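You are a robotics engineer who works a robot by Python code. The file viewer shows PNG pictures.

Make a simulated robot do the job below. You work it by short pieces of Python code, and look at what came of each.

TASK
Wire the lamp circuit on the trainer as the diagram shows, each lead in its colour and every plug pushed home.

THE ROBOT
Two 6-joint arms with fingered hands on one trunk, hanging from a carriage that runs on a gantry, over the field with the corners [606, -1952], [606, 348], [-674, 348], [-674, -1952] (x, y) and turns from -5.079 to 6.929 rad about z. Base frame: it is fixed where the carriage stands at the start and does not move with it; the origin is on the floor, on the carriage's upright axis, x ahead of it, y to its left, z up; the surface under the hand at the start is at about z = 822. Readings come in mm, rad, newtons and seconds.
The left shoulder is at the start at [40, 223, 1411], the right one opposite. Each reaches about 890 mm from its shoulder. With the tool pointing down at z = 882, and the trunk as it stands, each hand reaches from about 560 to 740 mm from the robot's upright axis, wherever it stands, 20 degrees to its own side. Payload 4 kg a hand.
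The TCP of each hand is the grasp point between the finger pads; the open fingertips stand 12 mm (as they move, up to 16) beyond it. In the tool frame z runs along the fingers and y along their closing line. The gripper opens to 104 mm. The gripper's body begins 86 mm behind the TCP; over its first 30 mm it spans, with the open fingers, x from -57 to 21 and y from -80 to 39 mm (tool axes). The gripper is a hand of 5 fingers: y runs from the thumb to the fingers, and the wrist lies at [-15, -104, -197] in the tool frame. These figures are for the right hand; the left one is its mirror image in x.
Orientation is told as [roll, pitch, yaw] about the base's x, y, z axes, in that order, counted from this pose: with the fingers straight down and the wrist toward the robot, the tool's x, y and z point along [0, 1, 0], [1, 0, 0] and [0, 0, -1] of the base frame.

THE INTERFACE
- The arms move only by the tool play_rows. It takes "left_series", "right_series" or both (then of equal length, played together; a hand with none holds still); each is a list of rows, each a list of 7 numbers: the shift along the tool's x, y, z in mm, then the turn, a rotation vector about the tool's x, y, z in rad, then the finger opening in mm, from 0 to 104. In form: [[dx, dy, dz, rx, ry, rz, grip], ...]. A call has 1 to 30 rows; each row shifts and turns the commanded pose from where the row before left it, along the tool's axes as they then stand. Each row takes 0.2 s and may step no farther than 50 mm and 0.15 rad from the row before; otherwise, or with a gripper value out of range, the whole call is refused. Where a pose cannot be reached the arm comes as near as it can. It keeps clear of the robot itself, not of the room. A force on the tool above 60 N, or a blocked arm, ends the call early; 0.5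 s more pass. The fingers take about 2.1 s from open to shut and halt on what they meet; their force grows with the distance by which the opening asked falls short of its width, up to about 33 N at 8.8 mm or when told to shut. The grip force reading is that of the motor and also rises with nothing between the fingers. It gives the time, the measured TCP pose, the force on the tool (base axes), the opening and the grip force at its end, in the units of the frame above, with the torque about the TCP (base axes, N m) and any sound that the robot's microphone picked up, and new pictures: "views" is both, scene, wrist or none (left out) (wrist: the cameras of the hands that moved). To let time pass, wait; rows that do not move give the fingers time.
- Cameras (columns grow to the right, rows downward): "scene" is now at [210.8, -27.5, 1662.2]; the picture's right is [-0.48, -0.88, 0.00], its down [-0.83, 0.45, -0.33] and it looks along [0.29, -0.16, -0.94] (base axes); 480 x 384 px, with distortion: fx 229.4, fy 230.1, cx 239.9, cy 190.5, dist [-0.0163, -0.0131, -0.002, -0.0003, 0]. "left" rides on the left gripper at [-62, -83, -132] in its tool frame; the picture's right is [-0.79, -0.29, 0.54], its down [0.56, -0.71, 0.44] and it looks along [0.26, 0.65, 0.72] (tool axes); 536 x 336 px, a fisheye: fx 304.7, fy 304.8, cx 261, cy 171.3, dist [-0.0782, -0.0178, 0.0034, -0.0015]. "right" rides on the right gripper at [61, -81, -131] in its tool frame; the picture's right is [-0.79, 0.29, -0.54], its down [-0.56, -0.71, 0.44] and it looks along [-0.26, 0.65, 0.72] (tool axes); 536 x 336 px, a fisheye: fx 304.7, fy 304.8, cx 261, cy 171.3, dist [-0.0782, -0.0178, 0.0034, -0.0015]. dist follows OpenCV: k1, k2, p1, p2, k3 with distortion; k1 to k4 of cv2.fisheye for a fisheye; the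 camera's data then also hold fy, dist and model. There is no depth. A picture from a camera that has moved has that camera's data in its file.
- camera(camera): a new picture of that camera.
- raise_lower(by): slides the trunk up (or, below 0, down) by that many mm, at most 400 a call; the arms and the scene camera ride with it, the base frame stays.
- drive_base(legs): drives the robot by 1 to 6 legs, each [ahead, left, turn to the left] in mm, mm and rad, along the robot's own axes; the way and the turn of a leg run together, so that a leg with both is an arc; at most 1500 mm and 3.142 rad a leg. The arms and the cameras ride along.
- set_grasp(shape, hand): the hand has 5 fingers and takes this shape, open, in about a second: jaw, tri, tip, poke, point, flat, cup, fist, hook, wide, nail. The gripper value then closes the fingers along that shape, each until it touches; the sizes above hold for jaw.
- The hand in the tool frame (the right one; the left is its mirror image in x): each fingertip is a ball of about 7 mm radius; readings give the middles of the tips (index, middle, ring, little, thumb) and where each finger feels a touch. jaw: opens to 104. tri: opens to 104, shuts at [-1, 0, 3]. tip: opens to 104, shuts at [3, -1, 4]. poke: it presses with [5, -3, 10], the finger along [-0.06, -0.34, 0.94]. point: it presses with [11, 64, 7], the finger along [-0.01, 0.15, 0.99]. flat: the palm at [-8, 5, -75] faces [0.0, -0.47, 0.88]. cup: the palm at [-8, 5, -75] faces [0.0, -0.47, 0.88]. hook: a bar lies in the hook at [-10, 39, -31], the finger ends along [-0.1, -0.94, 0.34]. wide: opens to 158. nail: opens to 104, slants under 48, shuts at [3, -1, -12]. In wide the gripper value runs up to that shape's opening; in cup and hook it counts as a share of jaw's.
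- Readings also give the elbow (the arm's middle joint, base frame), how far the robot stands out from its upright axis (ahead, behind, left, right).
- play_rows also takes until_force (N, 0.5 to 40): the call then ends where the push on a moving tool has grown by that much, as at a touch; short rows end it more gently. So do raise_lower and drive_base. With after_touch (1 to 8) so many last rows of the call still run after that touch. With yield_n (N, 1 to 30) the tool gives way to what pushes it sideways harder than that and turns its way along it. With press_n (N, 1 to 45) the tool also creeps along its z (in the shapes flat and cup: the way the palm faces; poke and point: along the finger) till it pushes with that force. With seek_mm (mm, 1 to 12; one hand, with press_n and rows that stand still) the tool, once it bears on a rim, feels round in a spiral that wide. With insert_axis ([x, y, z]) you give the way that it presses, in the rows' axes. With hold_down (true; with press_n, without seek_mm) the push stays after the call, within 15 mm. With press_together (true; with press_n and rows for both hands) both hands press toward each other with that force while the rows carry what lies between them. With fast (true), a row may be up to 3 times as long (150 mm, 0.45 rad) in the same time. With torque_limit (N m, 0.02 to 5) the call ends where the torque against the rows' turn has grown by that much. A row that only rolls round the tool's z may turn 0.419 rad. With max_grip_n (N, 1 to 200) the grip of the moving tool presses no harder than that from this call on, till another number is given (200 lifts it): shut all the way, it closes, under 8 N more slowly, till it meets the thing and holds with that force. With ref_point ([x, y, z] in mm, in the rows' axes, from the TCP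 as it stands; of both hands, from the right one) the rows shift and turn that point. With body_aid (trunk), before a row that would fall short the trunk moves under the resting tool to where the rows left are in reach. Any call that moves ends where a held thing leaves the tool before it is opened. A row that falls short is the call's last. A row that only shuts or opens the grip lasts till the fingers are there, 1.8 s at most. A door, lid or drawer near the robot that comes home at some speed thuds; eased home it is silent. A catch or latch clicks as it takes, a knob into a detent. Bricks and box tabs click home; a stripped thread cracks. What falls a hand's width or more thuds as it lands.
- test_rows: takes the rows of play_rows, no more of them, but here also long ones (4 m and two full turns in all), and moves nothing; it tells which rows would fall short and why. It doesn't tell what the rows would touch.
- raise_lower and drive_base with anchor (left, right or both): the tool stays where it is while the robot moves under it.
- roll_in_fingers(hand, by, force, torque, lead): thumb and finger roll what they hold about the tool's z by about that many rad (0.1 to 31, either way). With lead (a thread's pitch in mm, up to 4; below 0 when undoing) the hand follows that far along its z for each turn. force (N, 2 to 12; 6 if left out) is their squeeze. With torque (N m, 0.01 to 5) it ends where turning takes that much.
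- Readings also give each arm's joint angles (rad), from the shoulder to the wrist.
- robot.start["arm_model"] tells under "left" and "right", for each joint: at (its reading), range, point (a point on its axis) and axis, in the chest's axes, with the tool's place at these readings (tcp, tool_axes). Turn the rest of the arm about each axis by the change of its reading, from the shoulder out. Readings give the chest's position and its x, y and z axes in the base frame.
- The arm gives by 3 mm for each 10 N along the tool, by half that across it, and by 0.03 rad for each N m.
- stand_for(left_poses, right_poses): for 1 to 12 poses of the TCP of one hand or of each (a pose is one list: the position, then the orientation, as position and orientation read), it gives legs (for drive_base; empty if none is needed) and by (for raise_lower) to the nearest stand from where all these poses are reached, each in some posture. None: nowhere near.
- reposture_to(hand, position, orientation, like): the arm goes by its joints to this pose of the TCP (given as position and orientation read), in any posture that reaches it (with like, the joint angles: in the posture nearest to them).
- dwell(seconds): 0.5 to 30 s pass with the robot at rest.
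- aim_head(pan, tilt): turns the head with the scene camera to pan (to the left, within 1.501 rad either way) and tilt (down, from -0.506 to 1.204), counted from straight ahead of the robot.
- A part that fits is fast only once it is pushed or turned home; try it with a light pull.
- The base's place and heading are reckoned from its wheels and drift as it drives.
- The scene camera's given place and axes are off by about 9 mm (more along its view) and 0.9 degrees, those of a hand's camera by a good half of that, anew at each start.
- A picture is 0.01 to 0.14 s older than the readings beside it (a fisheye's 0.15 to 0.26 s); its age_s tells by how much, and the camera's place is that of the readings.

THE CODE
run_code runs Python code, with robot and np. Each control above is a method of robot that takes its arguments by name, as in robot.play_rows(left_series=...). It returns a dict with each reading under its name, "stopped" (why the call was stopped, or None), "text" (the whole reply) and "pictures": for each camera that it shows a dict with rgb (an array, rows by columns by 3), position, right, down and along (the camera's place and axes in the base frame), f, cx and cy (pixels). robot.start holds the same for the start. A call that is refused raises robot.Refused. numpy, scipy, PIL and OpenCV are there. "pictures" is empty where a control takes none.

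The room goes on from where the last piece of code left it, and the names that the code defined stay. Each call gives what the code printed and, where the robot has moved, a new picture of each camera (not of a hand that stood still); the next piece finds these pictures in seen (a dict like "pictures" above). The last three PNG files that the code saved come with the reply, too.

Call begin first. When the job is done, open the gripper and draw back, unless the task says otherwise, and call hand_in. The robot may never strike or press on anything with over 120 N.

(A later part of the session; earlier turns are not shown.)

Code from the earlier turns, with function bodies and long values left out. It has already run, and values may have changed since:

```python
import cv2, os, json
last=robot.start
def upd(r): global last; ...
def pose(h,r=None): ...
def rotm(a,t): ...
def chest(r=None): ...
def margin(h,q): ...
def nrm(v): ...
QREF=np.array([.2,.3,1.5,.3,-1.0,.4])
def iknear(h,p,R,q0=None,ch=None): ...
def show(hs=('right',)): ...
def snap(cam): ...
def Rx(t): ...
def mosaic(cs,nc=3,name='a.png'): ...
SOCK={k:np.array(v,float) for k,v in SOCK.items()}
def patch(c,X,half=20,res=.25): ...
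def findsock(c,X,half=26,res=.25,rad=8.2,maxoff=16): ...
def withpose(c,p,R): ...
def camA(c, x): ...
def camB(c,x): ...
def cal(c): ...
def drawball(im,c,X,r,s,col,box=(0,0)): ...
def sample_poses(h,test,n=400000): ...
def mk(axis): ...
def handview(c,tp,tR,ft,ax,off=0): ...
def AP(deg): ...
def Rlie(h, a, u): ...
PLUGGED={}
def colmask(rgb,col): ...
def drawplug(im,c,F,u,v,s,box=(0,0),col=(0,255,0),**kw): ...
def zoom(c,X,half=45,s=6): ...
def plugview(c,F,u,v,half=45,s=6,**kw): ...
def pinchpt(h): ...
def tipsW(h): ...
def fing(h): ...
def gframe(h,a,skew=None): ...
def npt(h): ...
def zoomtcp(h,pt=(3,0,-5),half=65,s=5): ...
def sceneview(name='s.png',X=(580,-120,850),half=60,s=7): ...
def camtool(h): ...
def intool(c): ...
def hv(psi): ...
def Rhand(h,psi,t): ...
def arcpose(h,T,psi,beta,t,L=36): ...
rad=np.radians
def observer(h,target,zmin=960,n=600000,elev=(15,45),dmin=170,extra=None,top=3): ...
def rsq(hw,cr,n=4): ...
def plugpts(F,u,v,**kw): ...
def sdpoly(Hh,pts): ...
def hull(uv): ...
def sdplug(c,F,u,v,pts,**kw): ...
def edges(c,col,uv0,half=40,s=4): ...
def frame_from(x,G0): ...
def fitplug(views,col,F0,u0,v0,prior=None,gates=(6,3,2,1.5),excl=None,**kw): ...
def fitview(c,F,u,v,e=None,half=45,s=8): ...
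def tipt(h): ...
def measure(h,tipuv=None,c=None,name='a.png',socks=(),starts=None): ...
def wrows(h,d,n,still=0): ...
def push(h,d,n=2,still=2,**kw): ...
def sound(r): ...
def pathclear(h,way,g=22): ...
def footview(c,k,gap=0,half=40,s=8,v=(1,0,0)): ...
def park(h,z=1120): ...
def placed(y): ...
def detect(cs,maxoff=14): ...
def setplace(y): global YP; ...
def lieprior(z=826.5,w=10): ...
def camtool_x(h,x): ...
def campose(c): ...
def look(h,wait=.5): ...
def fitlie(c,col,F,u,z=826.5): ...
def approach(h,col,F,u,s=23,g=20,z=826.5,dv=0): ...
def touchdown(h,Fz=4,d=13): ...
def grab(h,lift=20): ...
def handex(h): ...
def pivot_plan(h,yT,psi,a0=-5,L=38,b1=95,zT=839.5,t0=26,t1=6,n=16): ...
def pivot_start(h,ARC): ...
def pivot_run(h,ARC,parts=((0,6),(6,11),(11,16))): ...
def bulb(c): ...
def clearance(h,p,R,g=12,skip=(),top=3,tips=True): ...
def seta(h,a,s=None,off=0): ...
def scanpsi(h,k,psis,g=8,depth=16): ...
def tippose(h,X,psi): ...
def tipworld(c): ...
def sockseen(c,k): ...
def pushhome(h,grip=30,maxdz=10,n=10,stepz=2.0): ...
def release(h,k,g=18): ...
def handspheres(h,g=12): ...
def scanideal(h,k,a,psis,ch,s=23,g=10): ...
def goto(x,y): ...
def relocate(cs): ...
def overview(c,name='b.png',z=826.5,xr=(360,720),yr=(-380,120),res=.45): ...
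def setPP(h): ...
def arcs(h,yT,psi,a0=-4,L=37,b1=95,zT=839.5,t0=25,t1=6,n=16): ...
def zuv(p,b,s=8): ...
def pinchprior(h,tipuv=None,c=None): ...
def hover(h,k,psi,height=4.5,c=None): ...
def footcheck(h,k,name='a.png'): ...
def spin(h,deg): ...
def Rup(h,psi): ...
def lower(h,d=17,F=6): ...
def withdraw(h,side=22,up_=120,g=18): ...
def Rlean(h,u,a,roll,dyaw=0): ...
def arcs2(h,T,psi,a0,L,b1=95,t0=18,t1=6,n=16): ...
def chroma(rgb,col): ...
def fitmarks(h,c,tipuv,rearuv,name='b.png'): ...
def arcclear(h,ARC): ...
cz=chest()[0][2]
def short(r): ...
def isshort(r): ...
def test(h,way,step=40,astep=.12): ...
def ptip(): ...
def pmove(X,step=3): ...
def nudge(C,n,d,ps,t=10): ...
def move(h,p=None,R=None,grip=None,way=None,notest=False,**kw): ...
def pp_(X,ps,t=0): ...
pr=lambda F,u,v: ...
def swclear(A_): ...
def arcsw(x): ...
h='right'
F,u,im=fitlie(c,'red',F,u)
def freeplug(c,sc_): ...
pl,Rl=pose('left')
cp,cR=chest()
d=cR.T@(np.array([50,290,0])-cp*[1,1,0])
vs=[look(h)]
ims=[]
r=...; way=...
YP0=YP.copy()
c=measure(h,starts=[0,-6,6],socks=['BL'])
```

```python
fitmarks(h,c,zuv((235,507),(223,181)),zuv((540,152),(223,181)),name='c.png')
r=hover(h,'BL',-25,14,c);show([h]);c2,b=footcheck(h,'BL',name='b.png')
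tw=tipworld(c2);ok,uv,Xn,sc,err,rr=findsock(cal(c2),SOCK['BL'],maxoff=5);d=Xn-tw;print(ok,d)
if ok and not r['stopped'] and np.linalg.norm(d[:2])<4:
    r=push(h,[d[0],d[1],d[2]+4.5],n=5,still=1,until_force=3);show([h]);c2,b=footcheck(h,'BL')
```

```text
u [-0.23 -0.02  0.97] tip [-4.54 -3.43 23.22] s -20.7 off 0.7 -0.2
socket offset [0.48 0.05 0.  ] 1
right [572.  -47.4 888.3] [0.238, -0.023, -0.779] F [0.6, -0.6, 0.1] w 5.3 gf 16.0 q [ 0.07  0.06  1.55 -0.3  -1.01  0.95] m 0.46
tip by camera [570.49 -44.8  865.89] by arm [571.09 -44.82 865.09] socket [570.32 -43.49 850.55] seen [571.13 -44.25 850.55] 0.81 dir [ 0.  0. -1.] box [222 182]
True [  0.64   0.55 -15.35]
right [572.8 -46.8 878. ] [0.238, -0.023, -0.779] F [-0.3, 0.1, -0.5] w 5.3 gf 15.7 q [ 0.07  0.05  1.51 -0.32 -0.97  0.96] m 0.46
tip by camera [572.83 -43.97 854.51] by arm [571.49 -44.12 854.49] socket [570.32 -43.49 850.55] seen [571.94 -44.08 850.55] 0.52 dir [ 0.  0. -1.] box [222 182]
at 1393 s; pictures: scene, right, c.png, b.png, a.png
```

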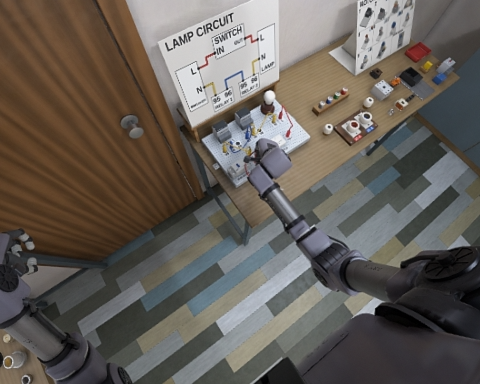

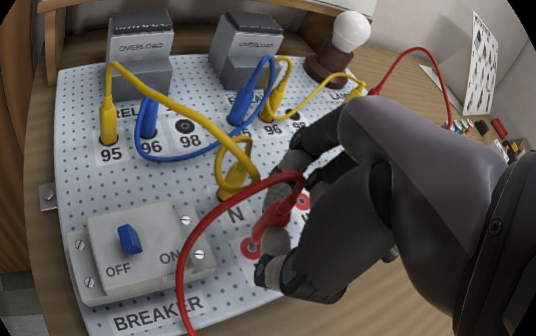

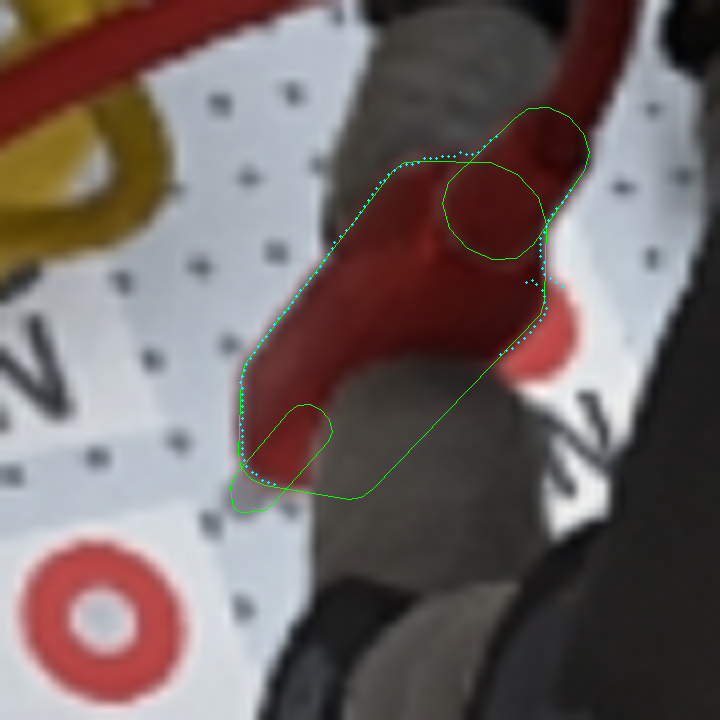

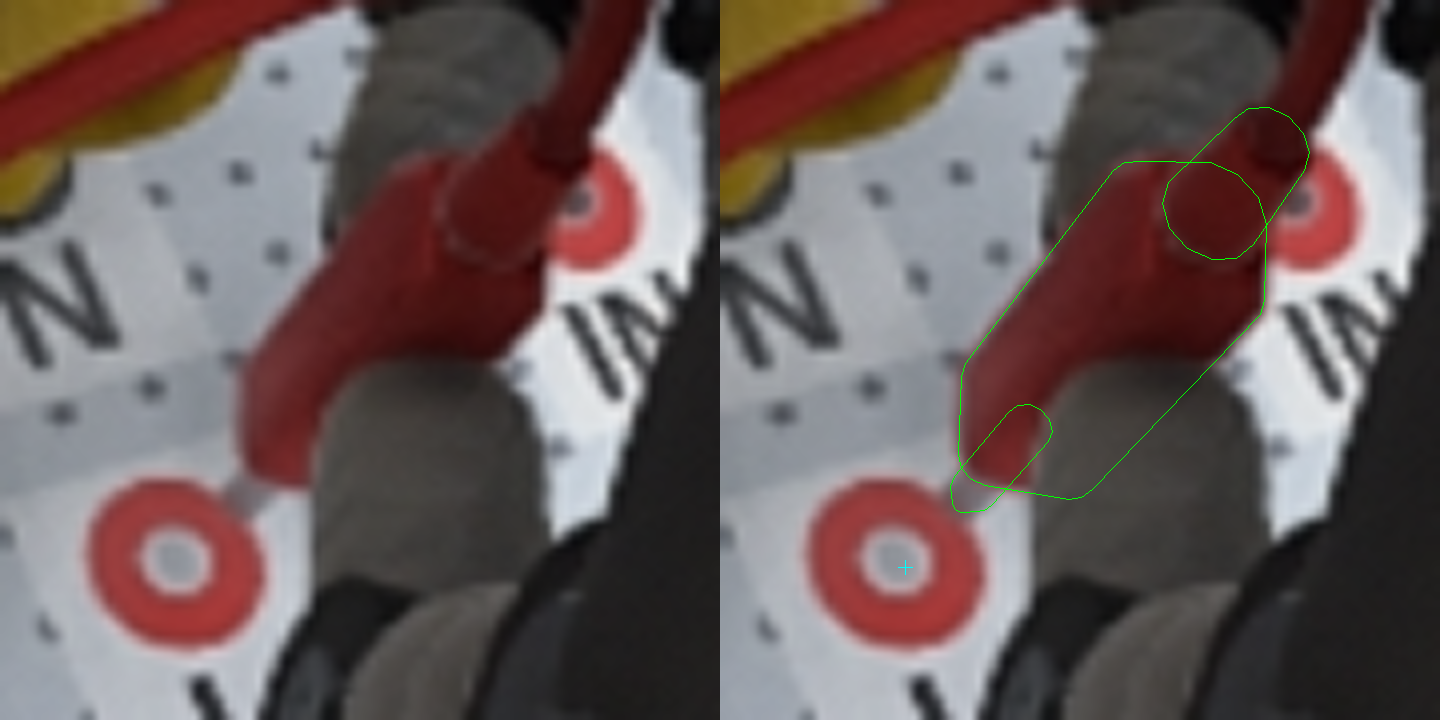

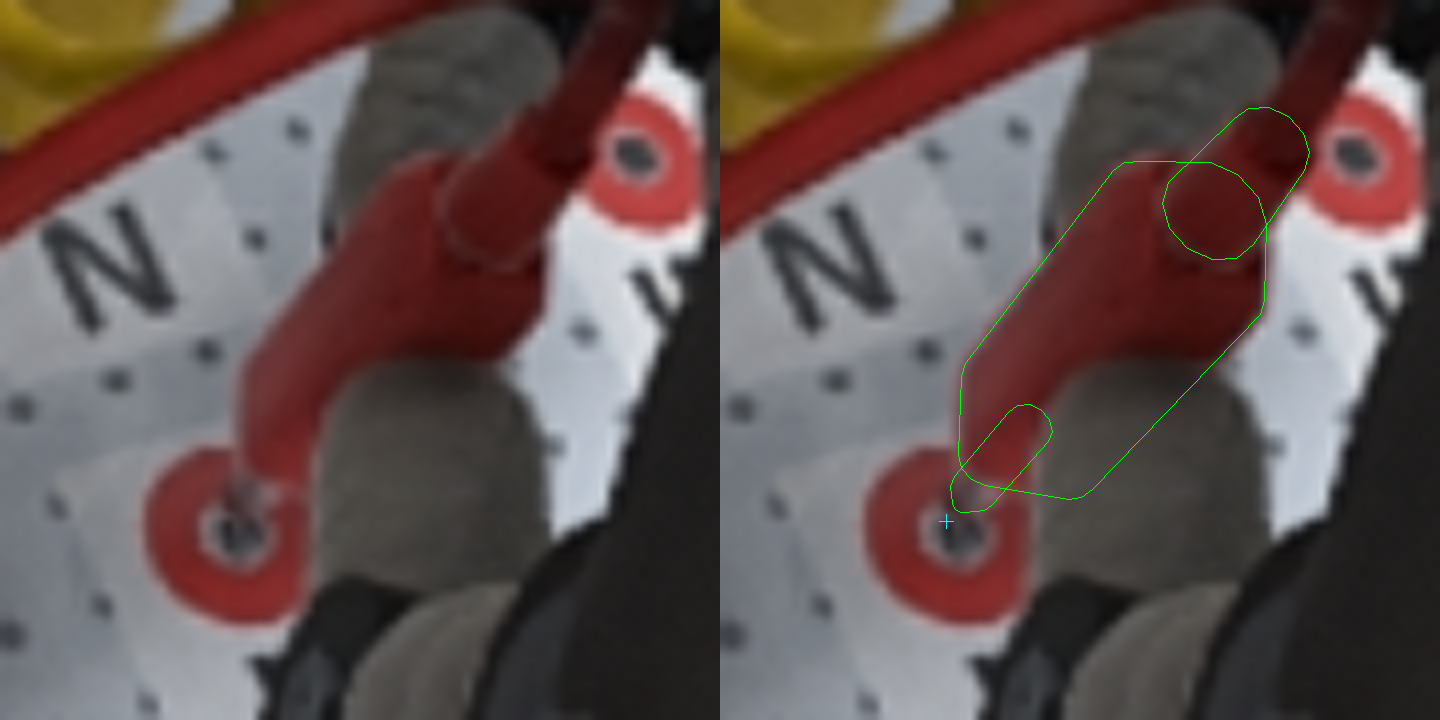

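```python
push(h,[-1.0,-.6,0],n=1,still=1);w=lower(h,16);mosaic([zoomtcp(h,pt=(0,0,5),half=45,s=6)],1,'b.png')
```

```text
right [571.7 -45.8 861.8] [0.238, -0.023, -0.779] F [-1.4, -0.2, 3.0] w 6.5 gf 15.8 q [ 0.07  0.05  1.46 -0.33 -0.92  0.98] m 0.45
  tips [  7.    7.6 -12.1] [  0.3 -11.4 -14.8] touch [[5.2, 3.9, -11.9], None, None, None, [1.3, -8.0, -11.0]]
went 14.9
at 1402 s; pictures: scene, right, b.png
```

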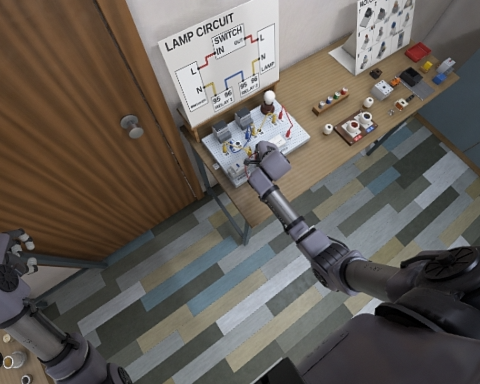

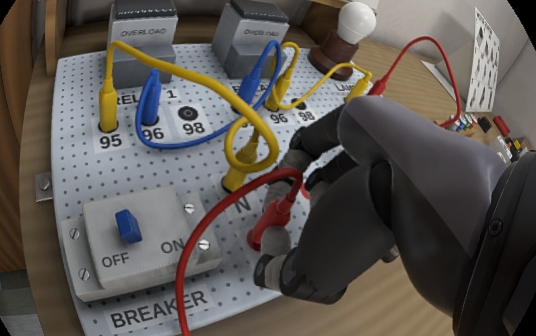

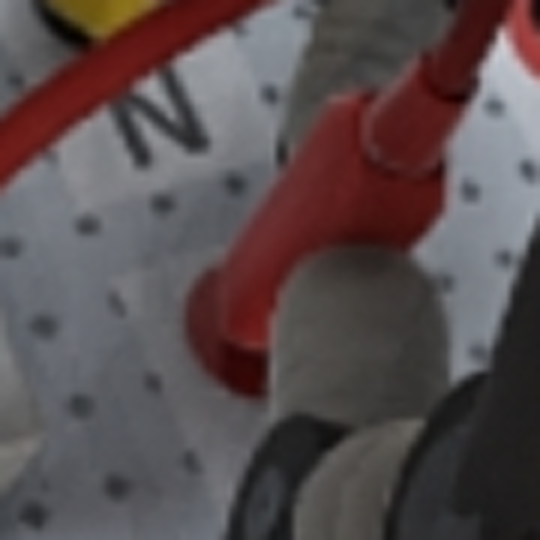

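```python
sn,ims=pushhome(h);print(sn);mosaic(ims,2,'a.png')
```

```text
right [571.6 -45.8 861.7] [0.238, -0.023, -0.779] F [-1.8, 0.1, 3.4] w 6.1 gf 30.0 q [ 0.07  0.05  1.46 -0.33 -0.92  0.98] m 0.45
  tips [  7.    7.6 -12.1] [  0.3 -11.4 -14.8] touch [[4.1, 3.6, -10.5], None, None, None, [3.0, -8.0, -10.8]]
0.3 [-1.47, -0.04, 5.27] 6.1 29.9 []
  tips [  7.    7.6 -12.1] [  0.3 -11.4 -14.8] touch [[4.6, 4.2, -10.5], None, None, None, [3.5, -8.0, -9.1]]
0.8 [-2.51, 0.0, 8.49] 6.9 29.8 []
  tips [  7.    7.6 -12.1] [  0.3 -11.4 -14.8] touch [[4.0, 3.5, -10.3], None, None, None, [3.1, -8.3, -8.9]]
1.2 [-3.3, 0.67, 9.81] 6.5 30.0 []
  tips [  7.    7.6 -12.1] [  0.3 -11.4 -14.8] touch [[4.2, 3.6, -10.2], None, None, None, [3.1, -7.5, -10.0]]
1.7 [-3.92, 0.73, 12.0] 6.9 30.3 []
  tips [  6.6   8.  -12.3] [  0.3 -11.4 -14.8] touch [[4.0, 4.0, -10.6], None, None, None, [2.4, -7.7, -9.1]]
6.0 [-2.83, 1.2, 9.36] 6.8 30.1 ['heard: snap']
  tips [  6.9   6.9 -13.3] [  0.3 -11.4 -14.8] touch [[4.4, 4.6, -9.9], None, None, None, [2.2, -7.9, -10.2]]
True
at 1411 s; pictures: scene, right, a.png
```

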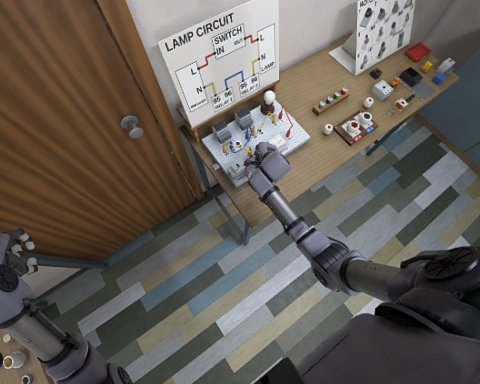

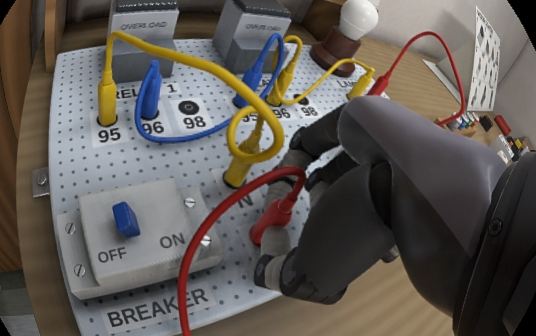

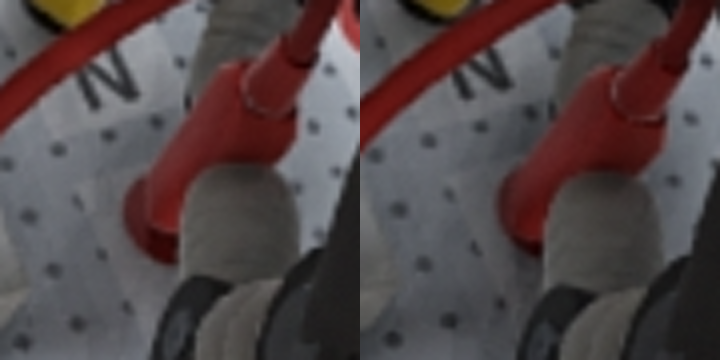

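```python
release(h,'BL',g=16);PLUGGED['BL']=1
p,R=pose(h);s=nrm((R@np.array([-1,0,0]))*[1,1,0]);print(s)
way=[(p+3*s+[0,0,16],R),(p+20*s+[0,0,36],R),(p+40*s+[0,0,65],R),(p+45*s+[0,0,140],R)];print(pathclear(h,way,16))
r=move(h,way=way,step=6,until_force=3);show([h]);vs=[]
for tg,ps in (([470,-150,985],-20),([450,-150,945],-50)):
    r=move(h,np.array(tg,float),Rhand(h,rad(ps),0),step=15,until_force=3,grip=20);show([h]);vs.append(look(h))
mosaic([v_['rgb'] for v_ in vs],2,'a.png');overview(vs[0],'b.png',xr=(340,640),yr=(-220,120),res=.4)
```

```text
right [573.9 -46.8 855.9] [0.239, -0.027, -0.779] F [-1.2, 0.6, 3.4] w 6.3 gf 30.3 q [ 0.07  0.05  1.44 -0.34 -0.9   0.99] m 0.46
right [573.9 -46.7 855.9] [0.239, -0.023, -0.782] F [0.6, 0.9, -0.1] w 16.4 gf 0.0 q [ 0.07  0.05  1.44 -0.34 -0.9   0.99] m 0.46
  tips [  6.8  14.  -11.2] [  0.  -15.6 -12.6] touch None
[-0.7  -0.71 -0.  ]
((-1.5, 'plug_BL', 12), (0.45979327813638965, np.float64(8.209306594299415e-05), np.float64(0.035884112118519385)))
right [538.3 -76.5 995.4] [0.239, -0.023, -0.782] F [0.5, 0.2, 0.3] w 16.4 gf 0.0 q [ 0.02  0.2   1.95 -0.14 -1.35  0.9 ] m 0.57
right [ 472.  -150.5  985.1] [-0.002, 0.003, -0.638] F [0.7, -0.4, -0.4] w 18.8 gf 0.1 q [-0.15  0.5   2.03  0.03 -1.39  0.84] m 0.48
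right [ 449.9 -151.8  945.5] [0.005, 0.0, -1.163] F [-0.3, 0.2, -0.2] w 18.8 gf 0.0 q [-0.09  0.28  1.88 -0.32 -1.54  1.19] m 0.47
at 1430 s; pictures: scene, right, a.png, b.png
```

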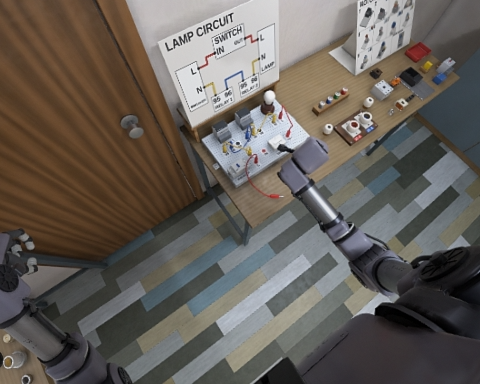

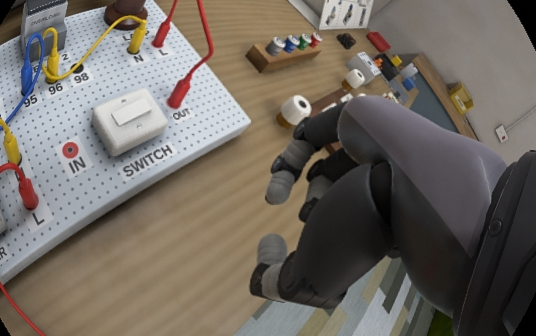

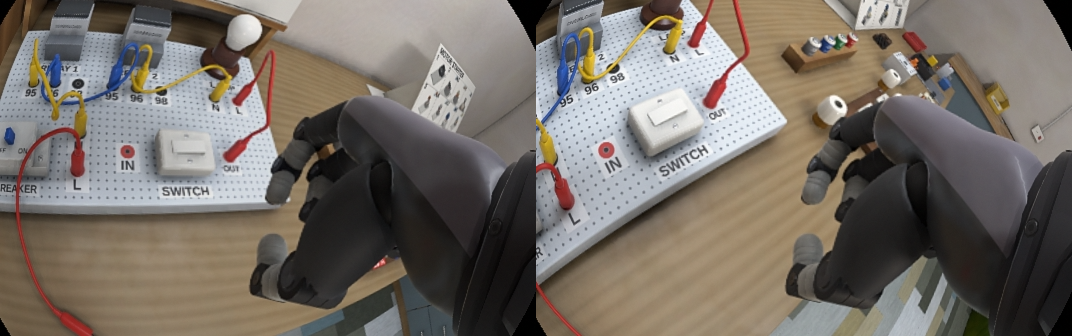

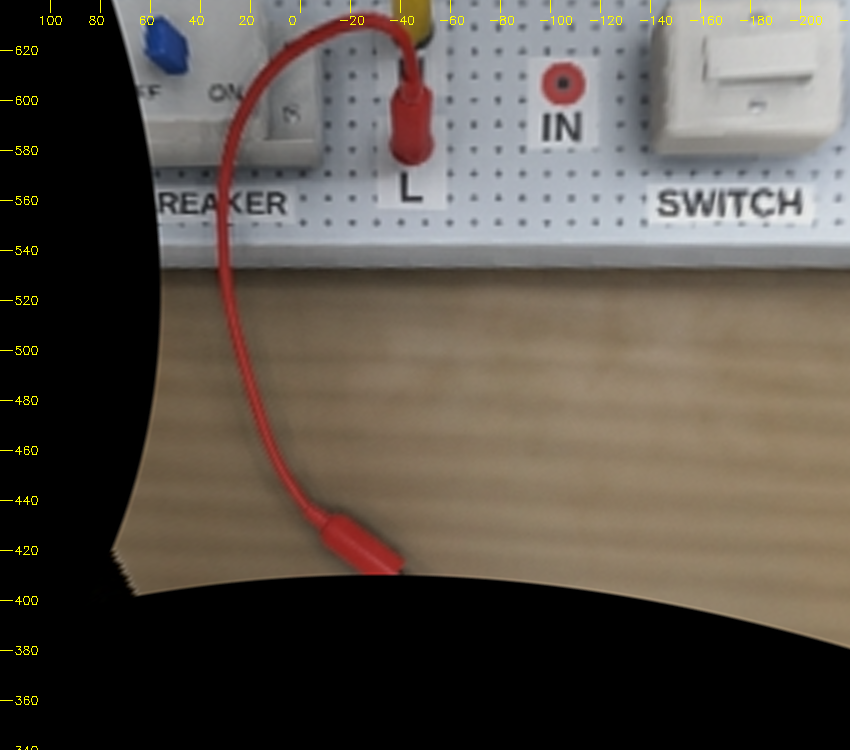

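```python
SKEW=(6,22,0);u=hv(rad(232));F=np.array([410,-38,826.5]);R=Rlie(h,0.,u);p=F-22*u-R@npt(h)
test(h,[(p+[20,-30,110],R),(p+[0,0,70],R),(p,R)],25)
SKEW=(6.3,21,0);A_=arcs2(h,[604,-131,855],rad(12),4,39,b1=87,t0=19,t1=4);S_=handspheres(h,8);print(swclear(A_));arcclear(h,A_);SKEW=(6,22,0)
for st in ((50,291),(0,300),(-20,330),(20,330)):
    ch=(np.array([*st,cz]),np.eye(3));print(st,[('%.2f'%margin(h,q) if e<1 else 'X') for q,e in [iknear(h,p_,R_,QREF,ch) for p_,R_ in ((p,R),(p+[0,0,100],R),A_[0],A_[-1])]])
```

```text
11 every row is in reach
right fingertips at the last pose, as now bent (base frame): [[436.0, -33.0, 825.0], [410.0, -27.0, 861.0], [395.0, -34.0, 869.0], [381.0, -42.0, 876.0], [410.0, -10.0, 826.0]]
{'rk1': (5.1, 42), 'rk2': (4.5, 42), 'rk3': (11.6, 42), 'sw': (5.5, 33), 'bd': (11.5, 0)}
[(1.2, 'rocker'), (5.0, 'switch'), (11.6, 'board'), (25.9, 'plug_R2_96'), (30.6, 'plug_R2_95')] [(0.77, 0), (0.76, 0)]
(50, 291) ['0.31', '0.26', '0.78', '0.76']
(0, 300) ['0.34', '0.31', '0.74', '0.73']
(-20, 330) ['0.41', '0.41', '0.47', '0.75']
(20, 330) ['0.41', '0.41', '0.81', '0.80']
at 1430 s; pictures: scene
```

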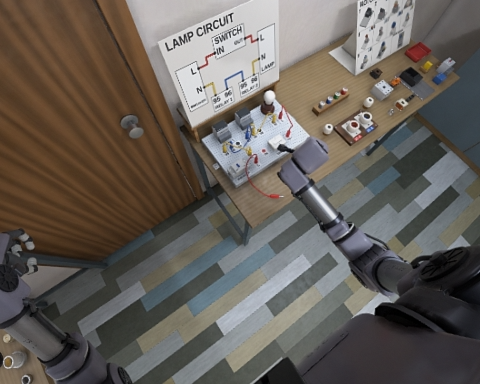

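```python
aa=rad(25);R=Rlie(h,aa,u);G=F-22*u
print(clearance(h,G+[0,0,1.5]-R@npt(h),R,20,tips=False))
test(h,[(G+[10,-20,90]-R@npt(h),R),(G+[0,0,40]-R@npt(h),R),(G-R@npt(h),R)],25)
SKEW=(6.3,21,0);A_=arcs2(h,[600,-131,856],rad(8),25,38,b1=87,t0=9,t1=4);print(swclear(A_));SKEW=(6,22,0)
r=move(h,way=[(G+[10,-20,90]-R@npt(h),R),(G+[0,0,35]-R@npt(h),R)],step=15,until_force=3);show([h])
c=look(h);F,u,im=fitlie(c,'red',F,u);mosaic([im],1,'a.png')
```

```text
[(0.1, 'table', 9), (61.6, 'board', 6), (84.7, 'brk', 8)]
10 right hand would fall short: row 7, 8 (row 7: the arm would meet the robot's body; short by 8.0 mm and 0.0 rad; another posture of the arm reaches the last pose; with body_aid the robot looks for a place from which the rows are in reach)
right fingertips at the last pose, as now bent (base frame): [[436.0, -32.0, 826.0], [420.0, -13.0, 863.0], [408.0, -17.0, 876.0], [397.0, -21.0, 889.0], [410.0, 
{'rk1': (16.5, 33), 'rk2': (19.6, 42), 'rk3': (22.5, 43), 'sw': (17.0, 0), 'bd': (18.5, 0)}
Traceback (most recent call last):
  File "code204", line 5, in <module>
    r=move(h,way=[(G+[10,-20,90]-R@npt(h),R),(G+[0,0,35]-R@npt(h),R)],step=15,until_force=3);show([h])
  File "code152", line 9, in move
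    if 'every row is in reach' not in t: raise Exception('test: '+t[:300])
                                         ^^^^^^^^^^^^^^^^^^^^^^^^^^^^^^^^^
Exception: test: right hand would fall short: row 6 (row 6: the arm would meet the robot's body; short by 16.0 mm and 0.0 rad; another posture of the arm reaches the last pose; with body_aid the robot looks for a place from which the rows are in reach)
right fingertips at the last pose, as now bent (base frame): [[4
at 1430 s; pictures: scene
```

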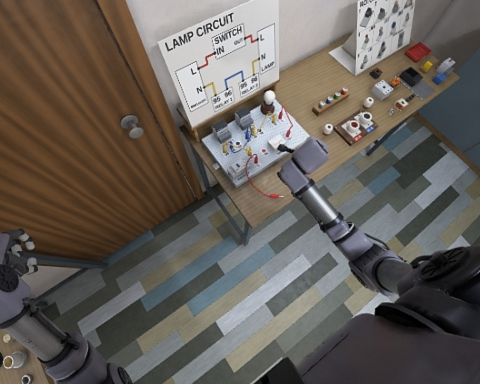

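```python
for a_ in (0,15,20,25):
    R=Rlie(h,rad(a_),u);print(a_,clearance(h,G+[0,0,1.5]-R@npt(h),R,20,tips=False,top=1))
print(handspheres(h,20)[:12])
r=move(h,np.array([490,-150,990.]),Rhand(h,rad(-20),0),step=15)
pl,Rl=pose('left');move('left',pl+[10,-15,0],Rl)
goto(10,338);show(['left',h]);vs=[look(h)]
aa=rad(20);R=Rlie(h,aa,u)
test(h,[(G+[10,-20,90]-R@npt(h),R),(G+[0,0,40]-R@npt(h),R),(G-R@npt(h),R)],25)
```

```text
0 [(4.4, 'table', 9)]
15 [(1.9, 'table', 9)]
20 [(1.0, 'table', 9)]
25 [(0.1, 'table', 9)]
[[  7.    16.3  -11.5    7.  ]
 [  7.33  21.53 -14.33   7.33]
 [  7.67  26.77 -17.17   7.67]
 [  8.    32.   -20.     8.  ]
 [  8.    32.   -20.     8.  ]
 [  8.67  36.33 -27.33   8.17]
 [  9.33  40.67 -34.67   8.33]
 [ 10.    45.   -42.     8.5 ]
 [ 10.    45.   -42.     8.5 ]
 [ 10.67  41.   -54.     9.  ]
 [ 11.33  37.   -66.     9.5 ]
 [ 12.    33.   -78.    10.  ]]
base [10.1, 337.3, 1407.8] [1.0, -0.0029, -0.0001]
left [ 540.7  651.1 1118.5] [0.001, -0.005, 0.0] F [0.3, -0.5, -0.5] w 19.9 gf 0.0 q [ 0.37  0.2   2.04  0.19 -1.75  0.09] m 0.26
right [ 449.4 -103.3  989.2] [-0.008, 0.001, -0.616] F [0.4, 0.1, -0.1] w 18.8 gf 0.1 q [-0.09  0.47  1.99  0.03 -1.4   0.78] m 0.52
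10 every row is in reach
right fingertips at the last pose, as now bent (base frame): [[436.0, -34.0, 827.0], [419.0, -17.0, 864.0], [406.0, -22.0, 876.0], [394.0, -27.0, 888.0], [410.0, -10.0, 827.0]]
at 1433 s; pictures: scene, right, left
```

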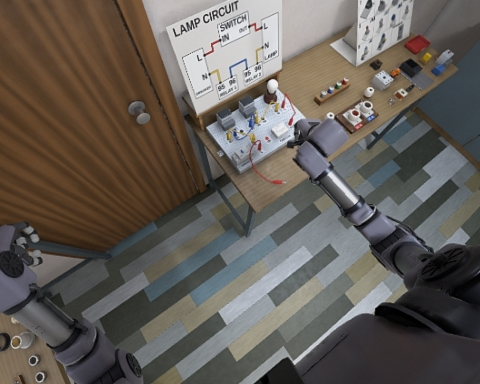

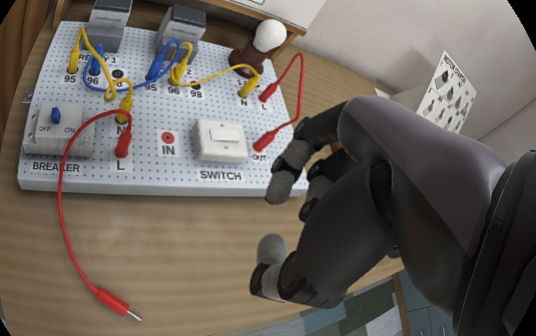

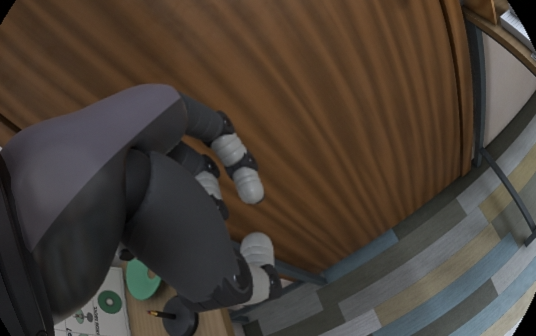

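```python
aa=rad(15);F,u,im=fitlie(vs[0],'red',F,u);R=Rlie(h,aa,u);G=F-22*u
r=move(h,G+[10,-20,100]-R@npt(h),R,step=15,until_force=3);vs.append(look(h))
YP0=YP.copy();relocate(vs);print(YP-YP0)
r=move(h,G+[0,0,30]-R@npt(h),R,step=10,until_force=3);show([h])
for hgt in (11,11):
    c=look(h);F,u,im=fitlie(c,'red',F,u);pw,Rw=campose(c);R=Rlie(h,aa,u);G=F-22*u
    d=G+[0,0,hgt]-R@npt(h)-pw;print('corr',d)
    if np.linalg.norm(d)>1.2: r=move(h,pose(h)[0]+d,R,step=5,until_force=3)
c=look(h);F,u,im=fitlie(c,'red',F,u);pw,Rw=campose(c);d=(F-22*u)-(pw+Rw@npt(h));print('off',d,'along',d@u,'across',d@np.cross([0,0,1],u));mosaic([im],1,'a.png')
```

```text
lying [409.63 -38.33 826.68] [-0.61 -0.79 -0.  ] 111 1.05
place 3 [ 0.84 -1.11  0.18] -0.2 0.18
[ 0.8  -1.51  0.01  0.  ]
right [417.4 -26.7 847.1] [-0.263, -0.069, -0.91] F [-0.4, 0.4, -0.7] w 18.8 gf 0.1 q [-0.04 -0.05  1.48 -0.81 -1.23  1.02] m 0.35
lying [409.91 -35.05 826.66] [-0.61 -0.79  0.  ] 139 0.81
corr [  0.86   1.97 -19.24]
lying [408.26 -38.19 826.65] [-0.63 -0.78  0.  ] 126 0.67
corr [-0.81 -2.29  0.4 ]
lying [408.03 -38.72 826.67] [-0.63 -0.78  0.  ] 124 0.71
off [ -0.48   0.27 -11.09] along 0.09652371152838449 across -0.546248643373723
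at 1445 s; pictures: scene, right, a.png
```

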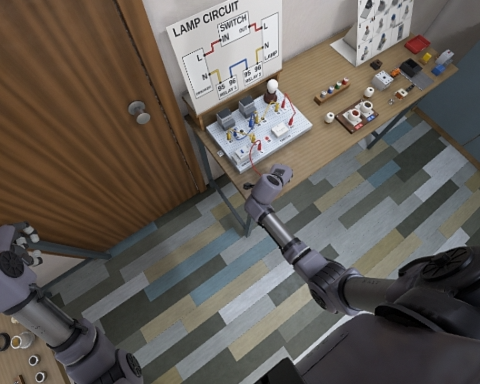

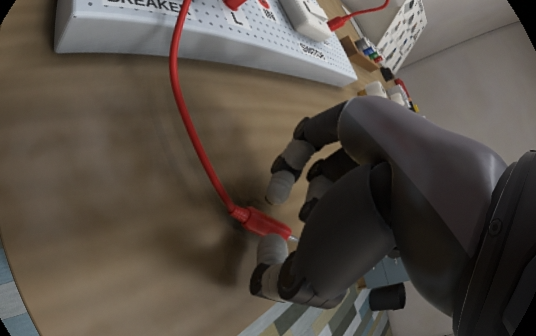

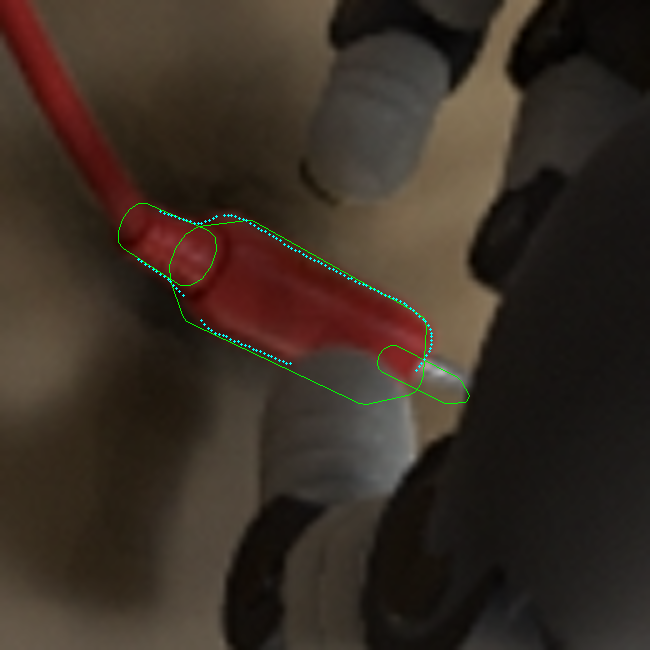

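```python
v0=nrm(np.cross([0,0,1],u));res=[]
for roll in (0,20,-20,40):
    pr=lambda F_,u_,v_: np.r_[(F_[2]-827.2)*3,u_[2]*30]
    F_,u_,v_,Es,s_=fitplug([cal(c)],'red',F,u,rotm(u,rad(roll))@v0,gates=(5,3,2,1.5),prior=pr)
    res.append(((np.abs(s_.fun)<.6).sum(),F_,u_,v_,Es));print(roll,F_,u_,v_,res[-1][0],len(s_.fun))
_,F_,u_,v_,Es=max(res,key=lambda t:t[0])
mosaic([zoom(cal(c),F_-15*u_,45,8)[0],fitview(cal(c),F_,u_,v_,Es[0])],2,'a.png')
mosaic([zoom(cal(v__),F_-15*u_,40,8)[0] for v__ in vs],2,'b.png')
```

```text
0 [408.05 -38.46 827.22] [-0.65 -0.76  0.06] [ 0.75 -0.62  0.24] 113 136
20 [408.05 -38.46 827.22] [-0.65 -0.76  0.06] [ 0.75 -0.62  0.24] 113 136
-20 [409.   -38.46 827.21] [-0.61 -0.8  -0.  ] [ 0.58 -0.44 -0.68] 133 139
40 [409.   -38.46 827.21] [-0.61 -0.8  -0.  ] [ 0.54 -0.41  0.73] 133 139
at 1445 s; pictures: a.png, b.png
```

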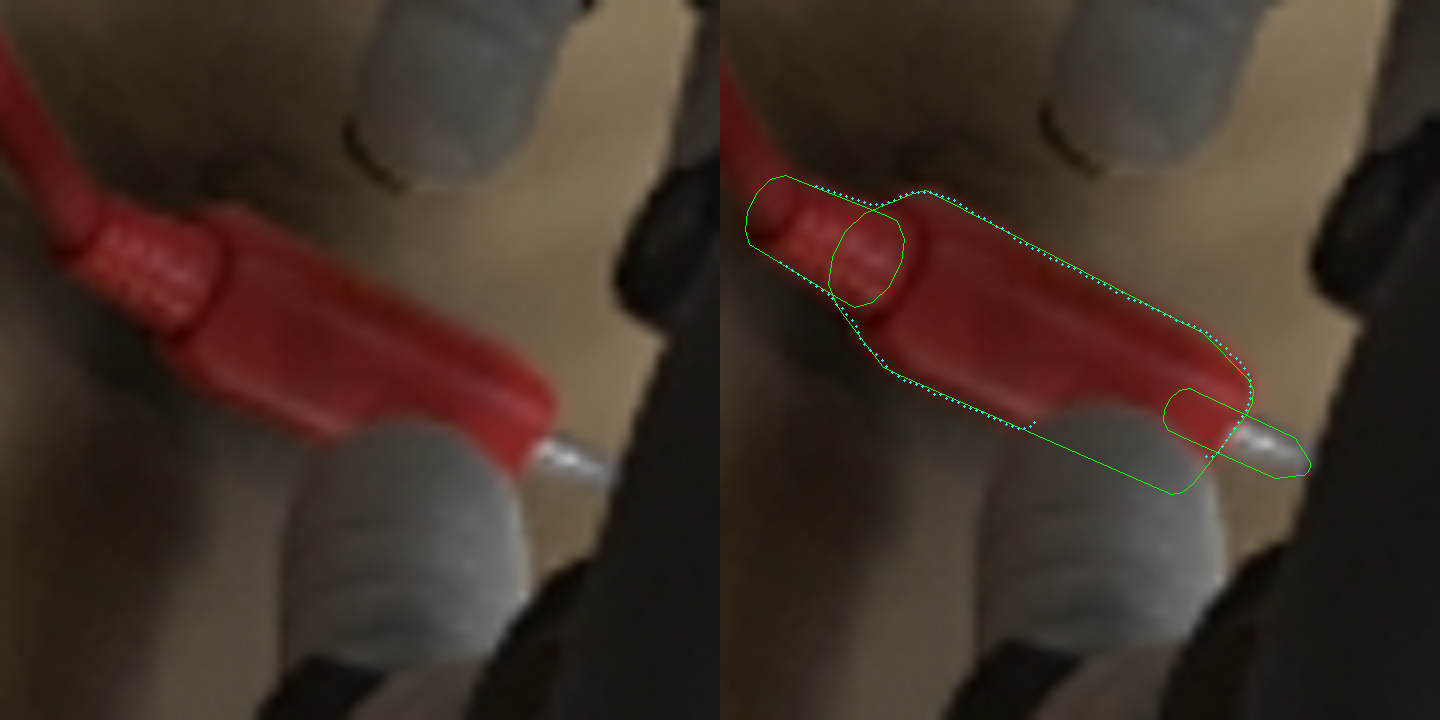

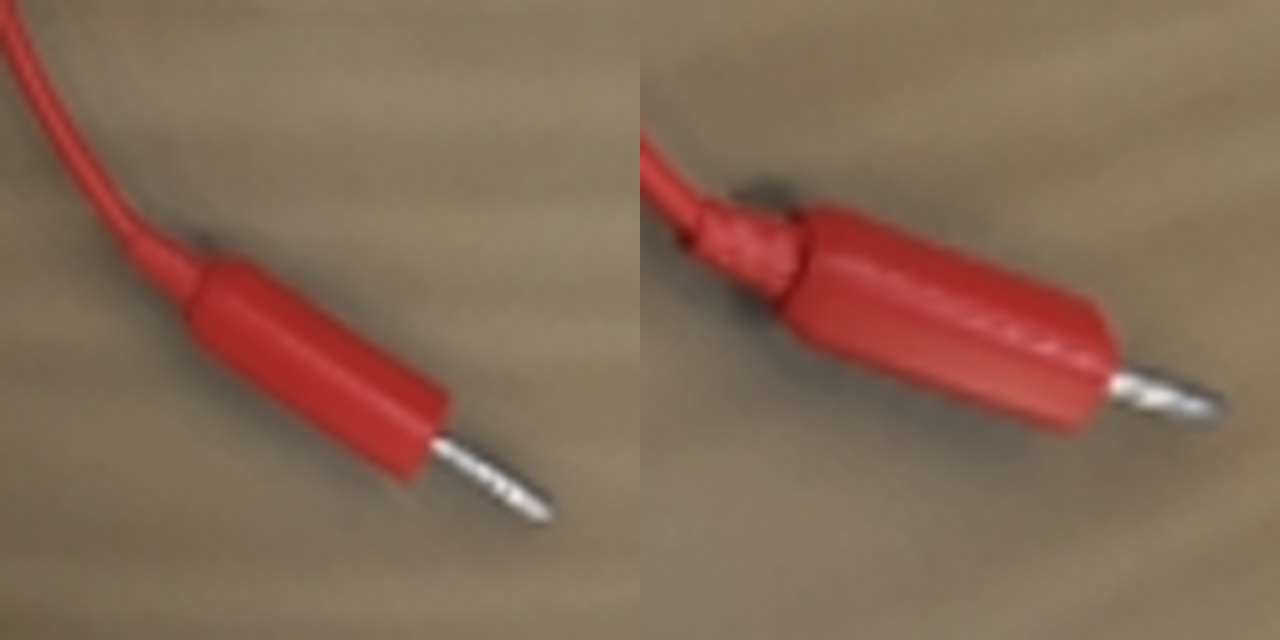

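```python
F=F_;u=nrm(u_*[1,1,0]);v0=nrm(np.cross([0,0,1],u));pw,Rw=campose(c);it=pw+Rw@np.array(last[h+'_fingertips'][0]);print('index tip',it,'v0',v0)
tg=F-17*u+3*v0;d=tg-it
push(h,[0,0,9],n=2,still=0);push(h,[d[0],d[1],0],n=4,still=1);ims=[zoomtcp(h,pt=(7,12,-8),half=50,s=5)]
r=push(h,[0,0,-13],n=13,still=0,until_force=3);show([h]);print(tipsW(h));fing(h);ims.append(zoomtcp(h,pt=(7,12,-8),half=50,s=5))
push(h,[0,0,10],n=3,still=0);push(h,[-d[0],-d[1],0],n=4,still=1);ims.append(zoomtcp(h,pt=(7,12,-8),half=50,s=5));mosaic(ims,3,'b.png')
def fitroll(c,F,u,name='a.png'):
    v0=nrm(np.cross([0,0,1],u));res=[]
    for roll in (0,22,-22,45):
        pr=lambda F_,u_,v_: np.r_[(F_[2]-826.9)*3,u_[2]*60]
        F_,u_,v_,Es,s_=fitplug([cal(c)],'red',F,u,rotm(u,rad(roll))@v0,gates=(7,4,2,1.5),prior=pr)
        res.append(((np.abs(s_.fun)<.6).sum(),F_,u_,v_,Es));print(roll,F_,u_,v_,res[-1][0],len(s_.fun))
    _,F_,u_,v_,Es=max(res,key=lambda t:t[0])
    mosaic([zoom(cal(c),F_-15*u_,45,8)[0],fitview(cal(c),F_,u_,v_,Es[0])],2,name);return F_,nrm(u_*[1,1,0]),v_
c=look(h);F,u,v=fitroll(c,F+3*v0,u)
```

```text
index tip [434.39 -34.47 837.73] v0 [ 0.8  -0.61  0.  ]
STOPPED: stopped in row 10 (right hand): the force on the tool changed by as much as was asked; the commanded pose now lies on the row's line, as far along as the tool got
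right [406.1 -19.4 829.8] [-0.264, -0.067, -0.931] F [0.6, 0.8, 2.1] w 20.4 gf 0.1 q [-0.06 -0.07  1.44 -0.84 -1.21  1.08] m 0.33
[[422.81 -26.18 840.55]
 [397.41  -1.91 841.38]]
  tips [  6.5  16.1 -11.8] [  0.  -18.4 -13.3] touch [[11.2, 11.1, -5.8], None, None, None, None]
0 [408.86 -38.98 826.83] [-0.61 -0.79 -0.  ] [ 0.78 -0.61  0.13] 118 131
22 [408.86 -38.98 826.83] [-0.61 -0.79 -0.  ] [ 0.78 -0.61  0.13] 118 131
-22 [408.42 -39.96 826.85] [-0.61 -0.8  -0.01] [ 0.6  -0.45 -0.66] 115 122
45 [408.42 -39.96 826.85] [-0.61 -0.8  -0.01] [ 0.52 -0.41  0.75] 115 122
at 1453 s; pictures: scene, right, b.png, a.png
```

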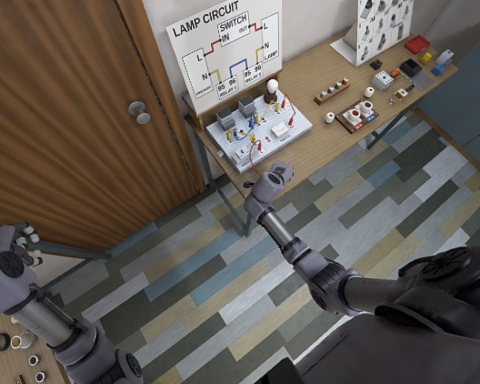

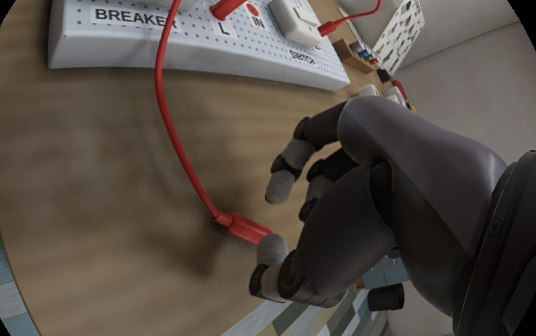

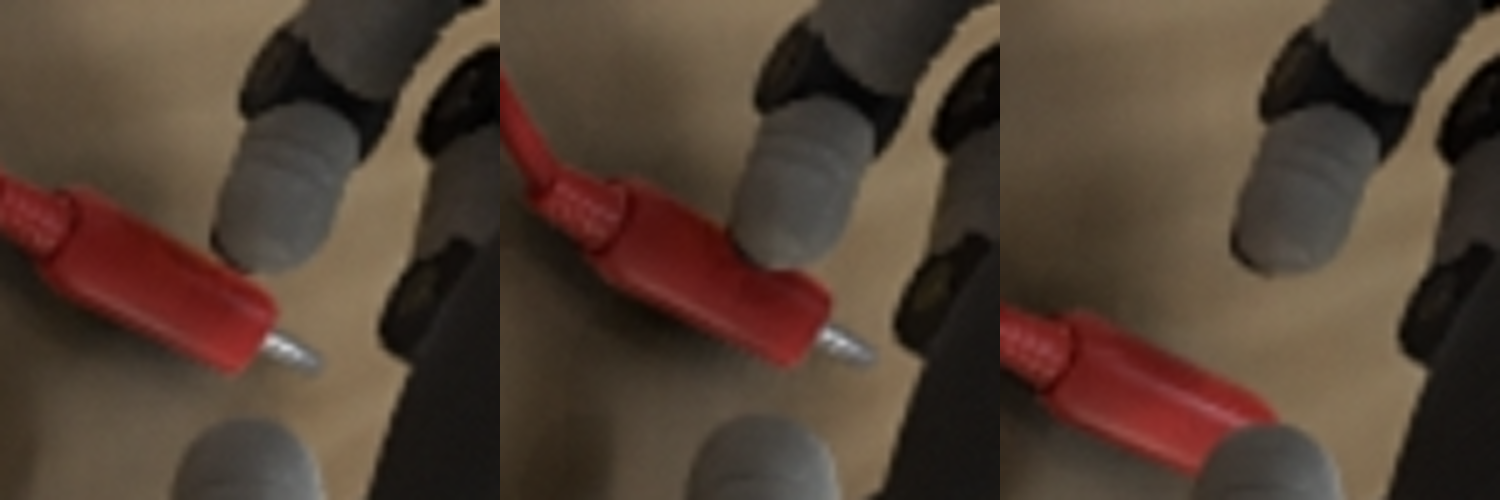

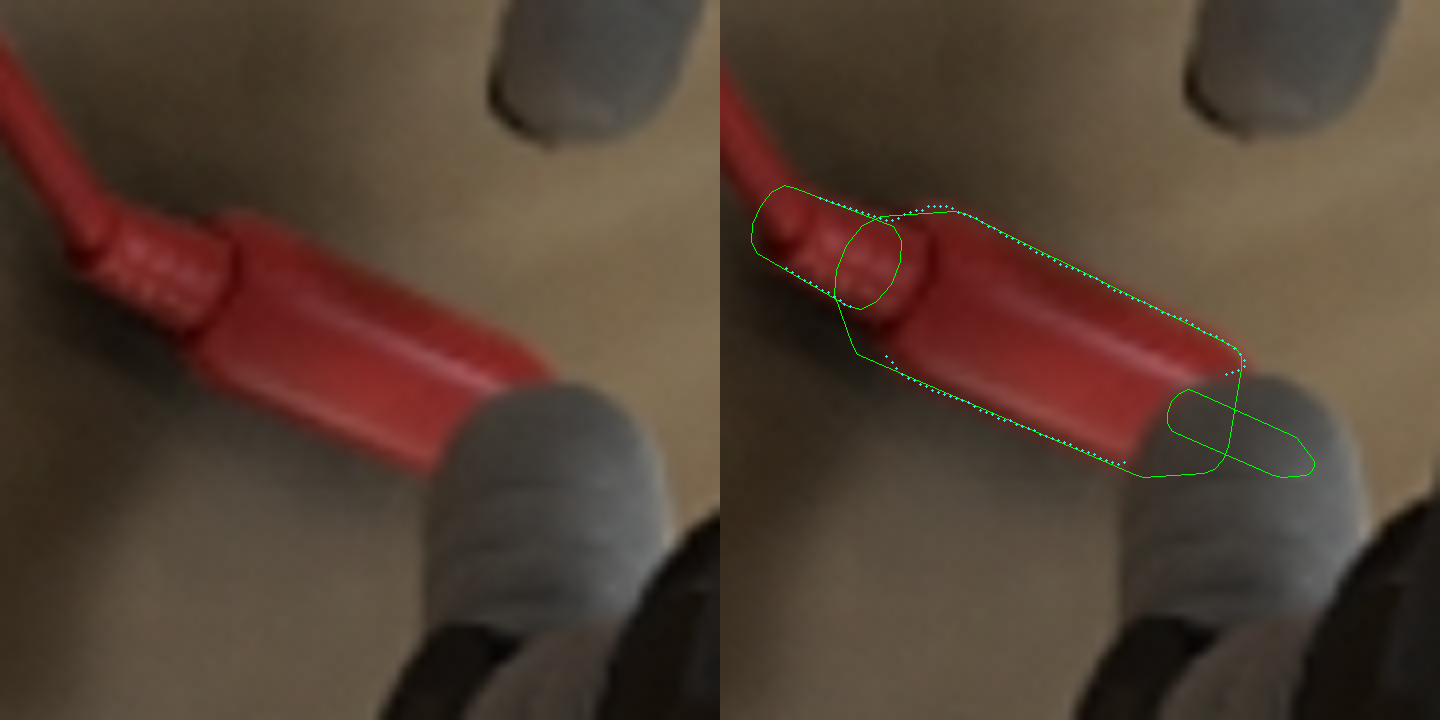

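```python
F=np.array([408.7,-39,827.2]);v0=nrm(np.cross([0,0,1],u));pw,Rw=campose(c);it=pw+Rw@np.array(last[h+'_fingertips'][0])
tg=F-17*u+3*v0;d=tg-it;print(d)
push(h,[d[0],d[1],0],n=4,still=1)
r=push(h,[0,0,-13],n=13,still=0,until_force=2.5);show([h]);fing(h);ims=[zoomtcp(h,pt=(7,12,-8),half=50,s=5)]
r=push(h,list(4.5*v0+[0,0,-.8]),n=3,still=1,until_force=5);show([h]);fing(h)
r=push(h,list(4.5*v0+[0,0,-1.5]),n=3,still=1,until_force=5);show([h]);fing(h);ims.append(zoomtcp(h,pt=(7,12,-8),half=50,s=5))
push(h,[0,0,6],n=2,still=0);push(h,[-d[0]-4*v0[0],-d[1]-4*v0[1],-3],n=4,still=1);ims.append(zoomtcp(h,pt=(7,12,-8),half=50,s=5));mosaic(ims,3,'b.png')
c=look(h);F,u,v=fitroll(c,F+5*v0,u)
```

```text
[-13.69   8.63 -24.71]
STOPPED: stopped in row 12 (right hand): the force on the tool changed by as much as was asked; the commanded pose now lies on the row's line, as far along as the tool got
right [404.3 -16.9 830.5] [-0.263, -0.067, -0.931] F [0.6, 0.5, 0.0] w 20.8 gf 0.1 q [-0.07 -0.07  1.44 -0.84 -1.21  1.08] m 0.33
  tips [  6.9  15.2 -11.9] [  0.  -18.4 -13.3] touch [[11.4, 11.9, -4.8], None, None, None, None]
right [407.8 -19.8 829.9] [-0.26, -0.07, -0.933] F [0.1, 0.4, 3.4] w 20.8 gf 0.0 q [-0.06 -0.07  1.44 -0.84 -1.21  1.08] m 0.33
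  tips [  6.6  16.7 -11.6] [  0.  -18.4 -13.3] touch [[11.5, 12.9, -5.1], None, None, None, None]
right [411.7 -22.7 828.1] [-0.262, -0.068, -0.933] F [-1.2, 0.6, 1.7] w 19.5 gf 0.1 q [-0.05 -0.06  1.42 -0.83 -1.21  1.08] m 0.34
  tips [  7.5  15.2 -12.1] [  0.  -18.4 -13.3] touch [[11.3, 9.7, -6.4], None, None, None, None]
0 [412.15 -39.04 826.85] [-0.64 -0.77 -0.01] [ 0.77 -0.64  0.01] 134 138
22 [412.15 -39.04 826.85] [-0.64 -0.77 -0.01] [ 0.77 -0.64  0.01] 134 138
-22 [412.15 -39.04 826.85] [-0.64 -0.77 -0.01] [ 0.77 -0.64  0.01] 134 138
45 [412.15 -39.04 826.85] [-0.64 -0.77 -0.01] [-0.02 -0.    1.  ] 134 138
at 1462 s; pictures: scene, right, b.png, a.png
```

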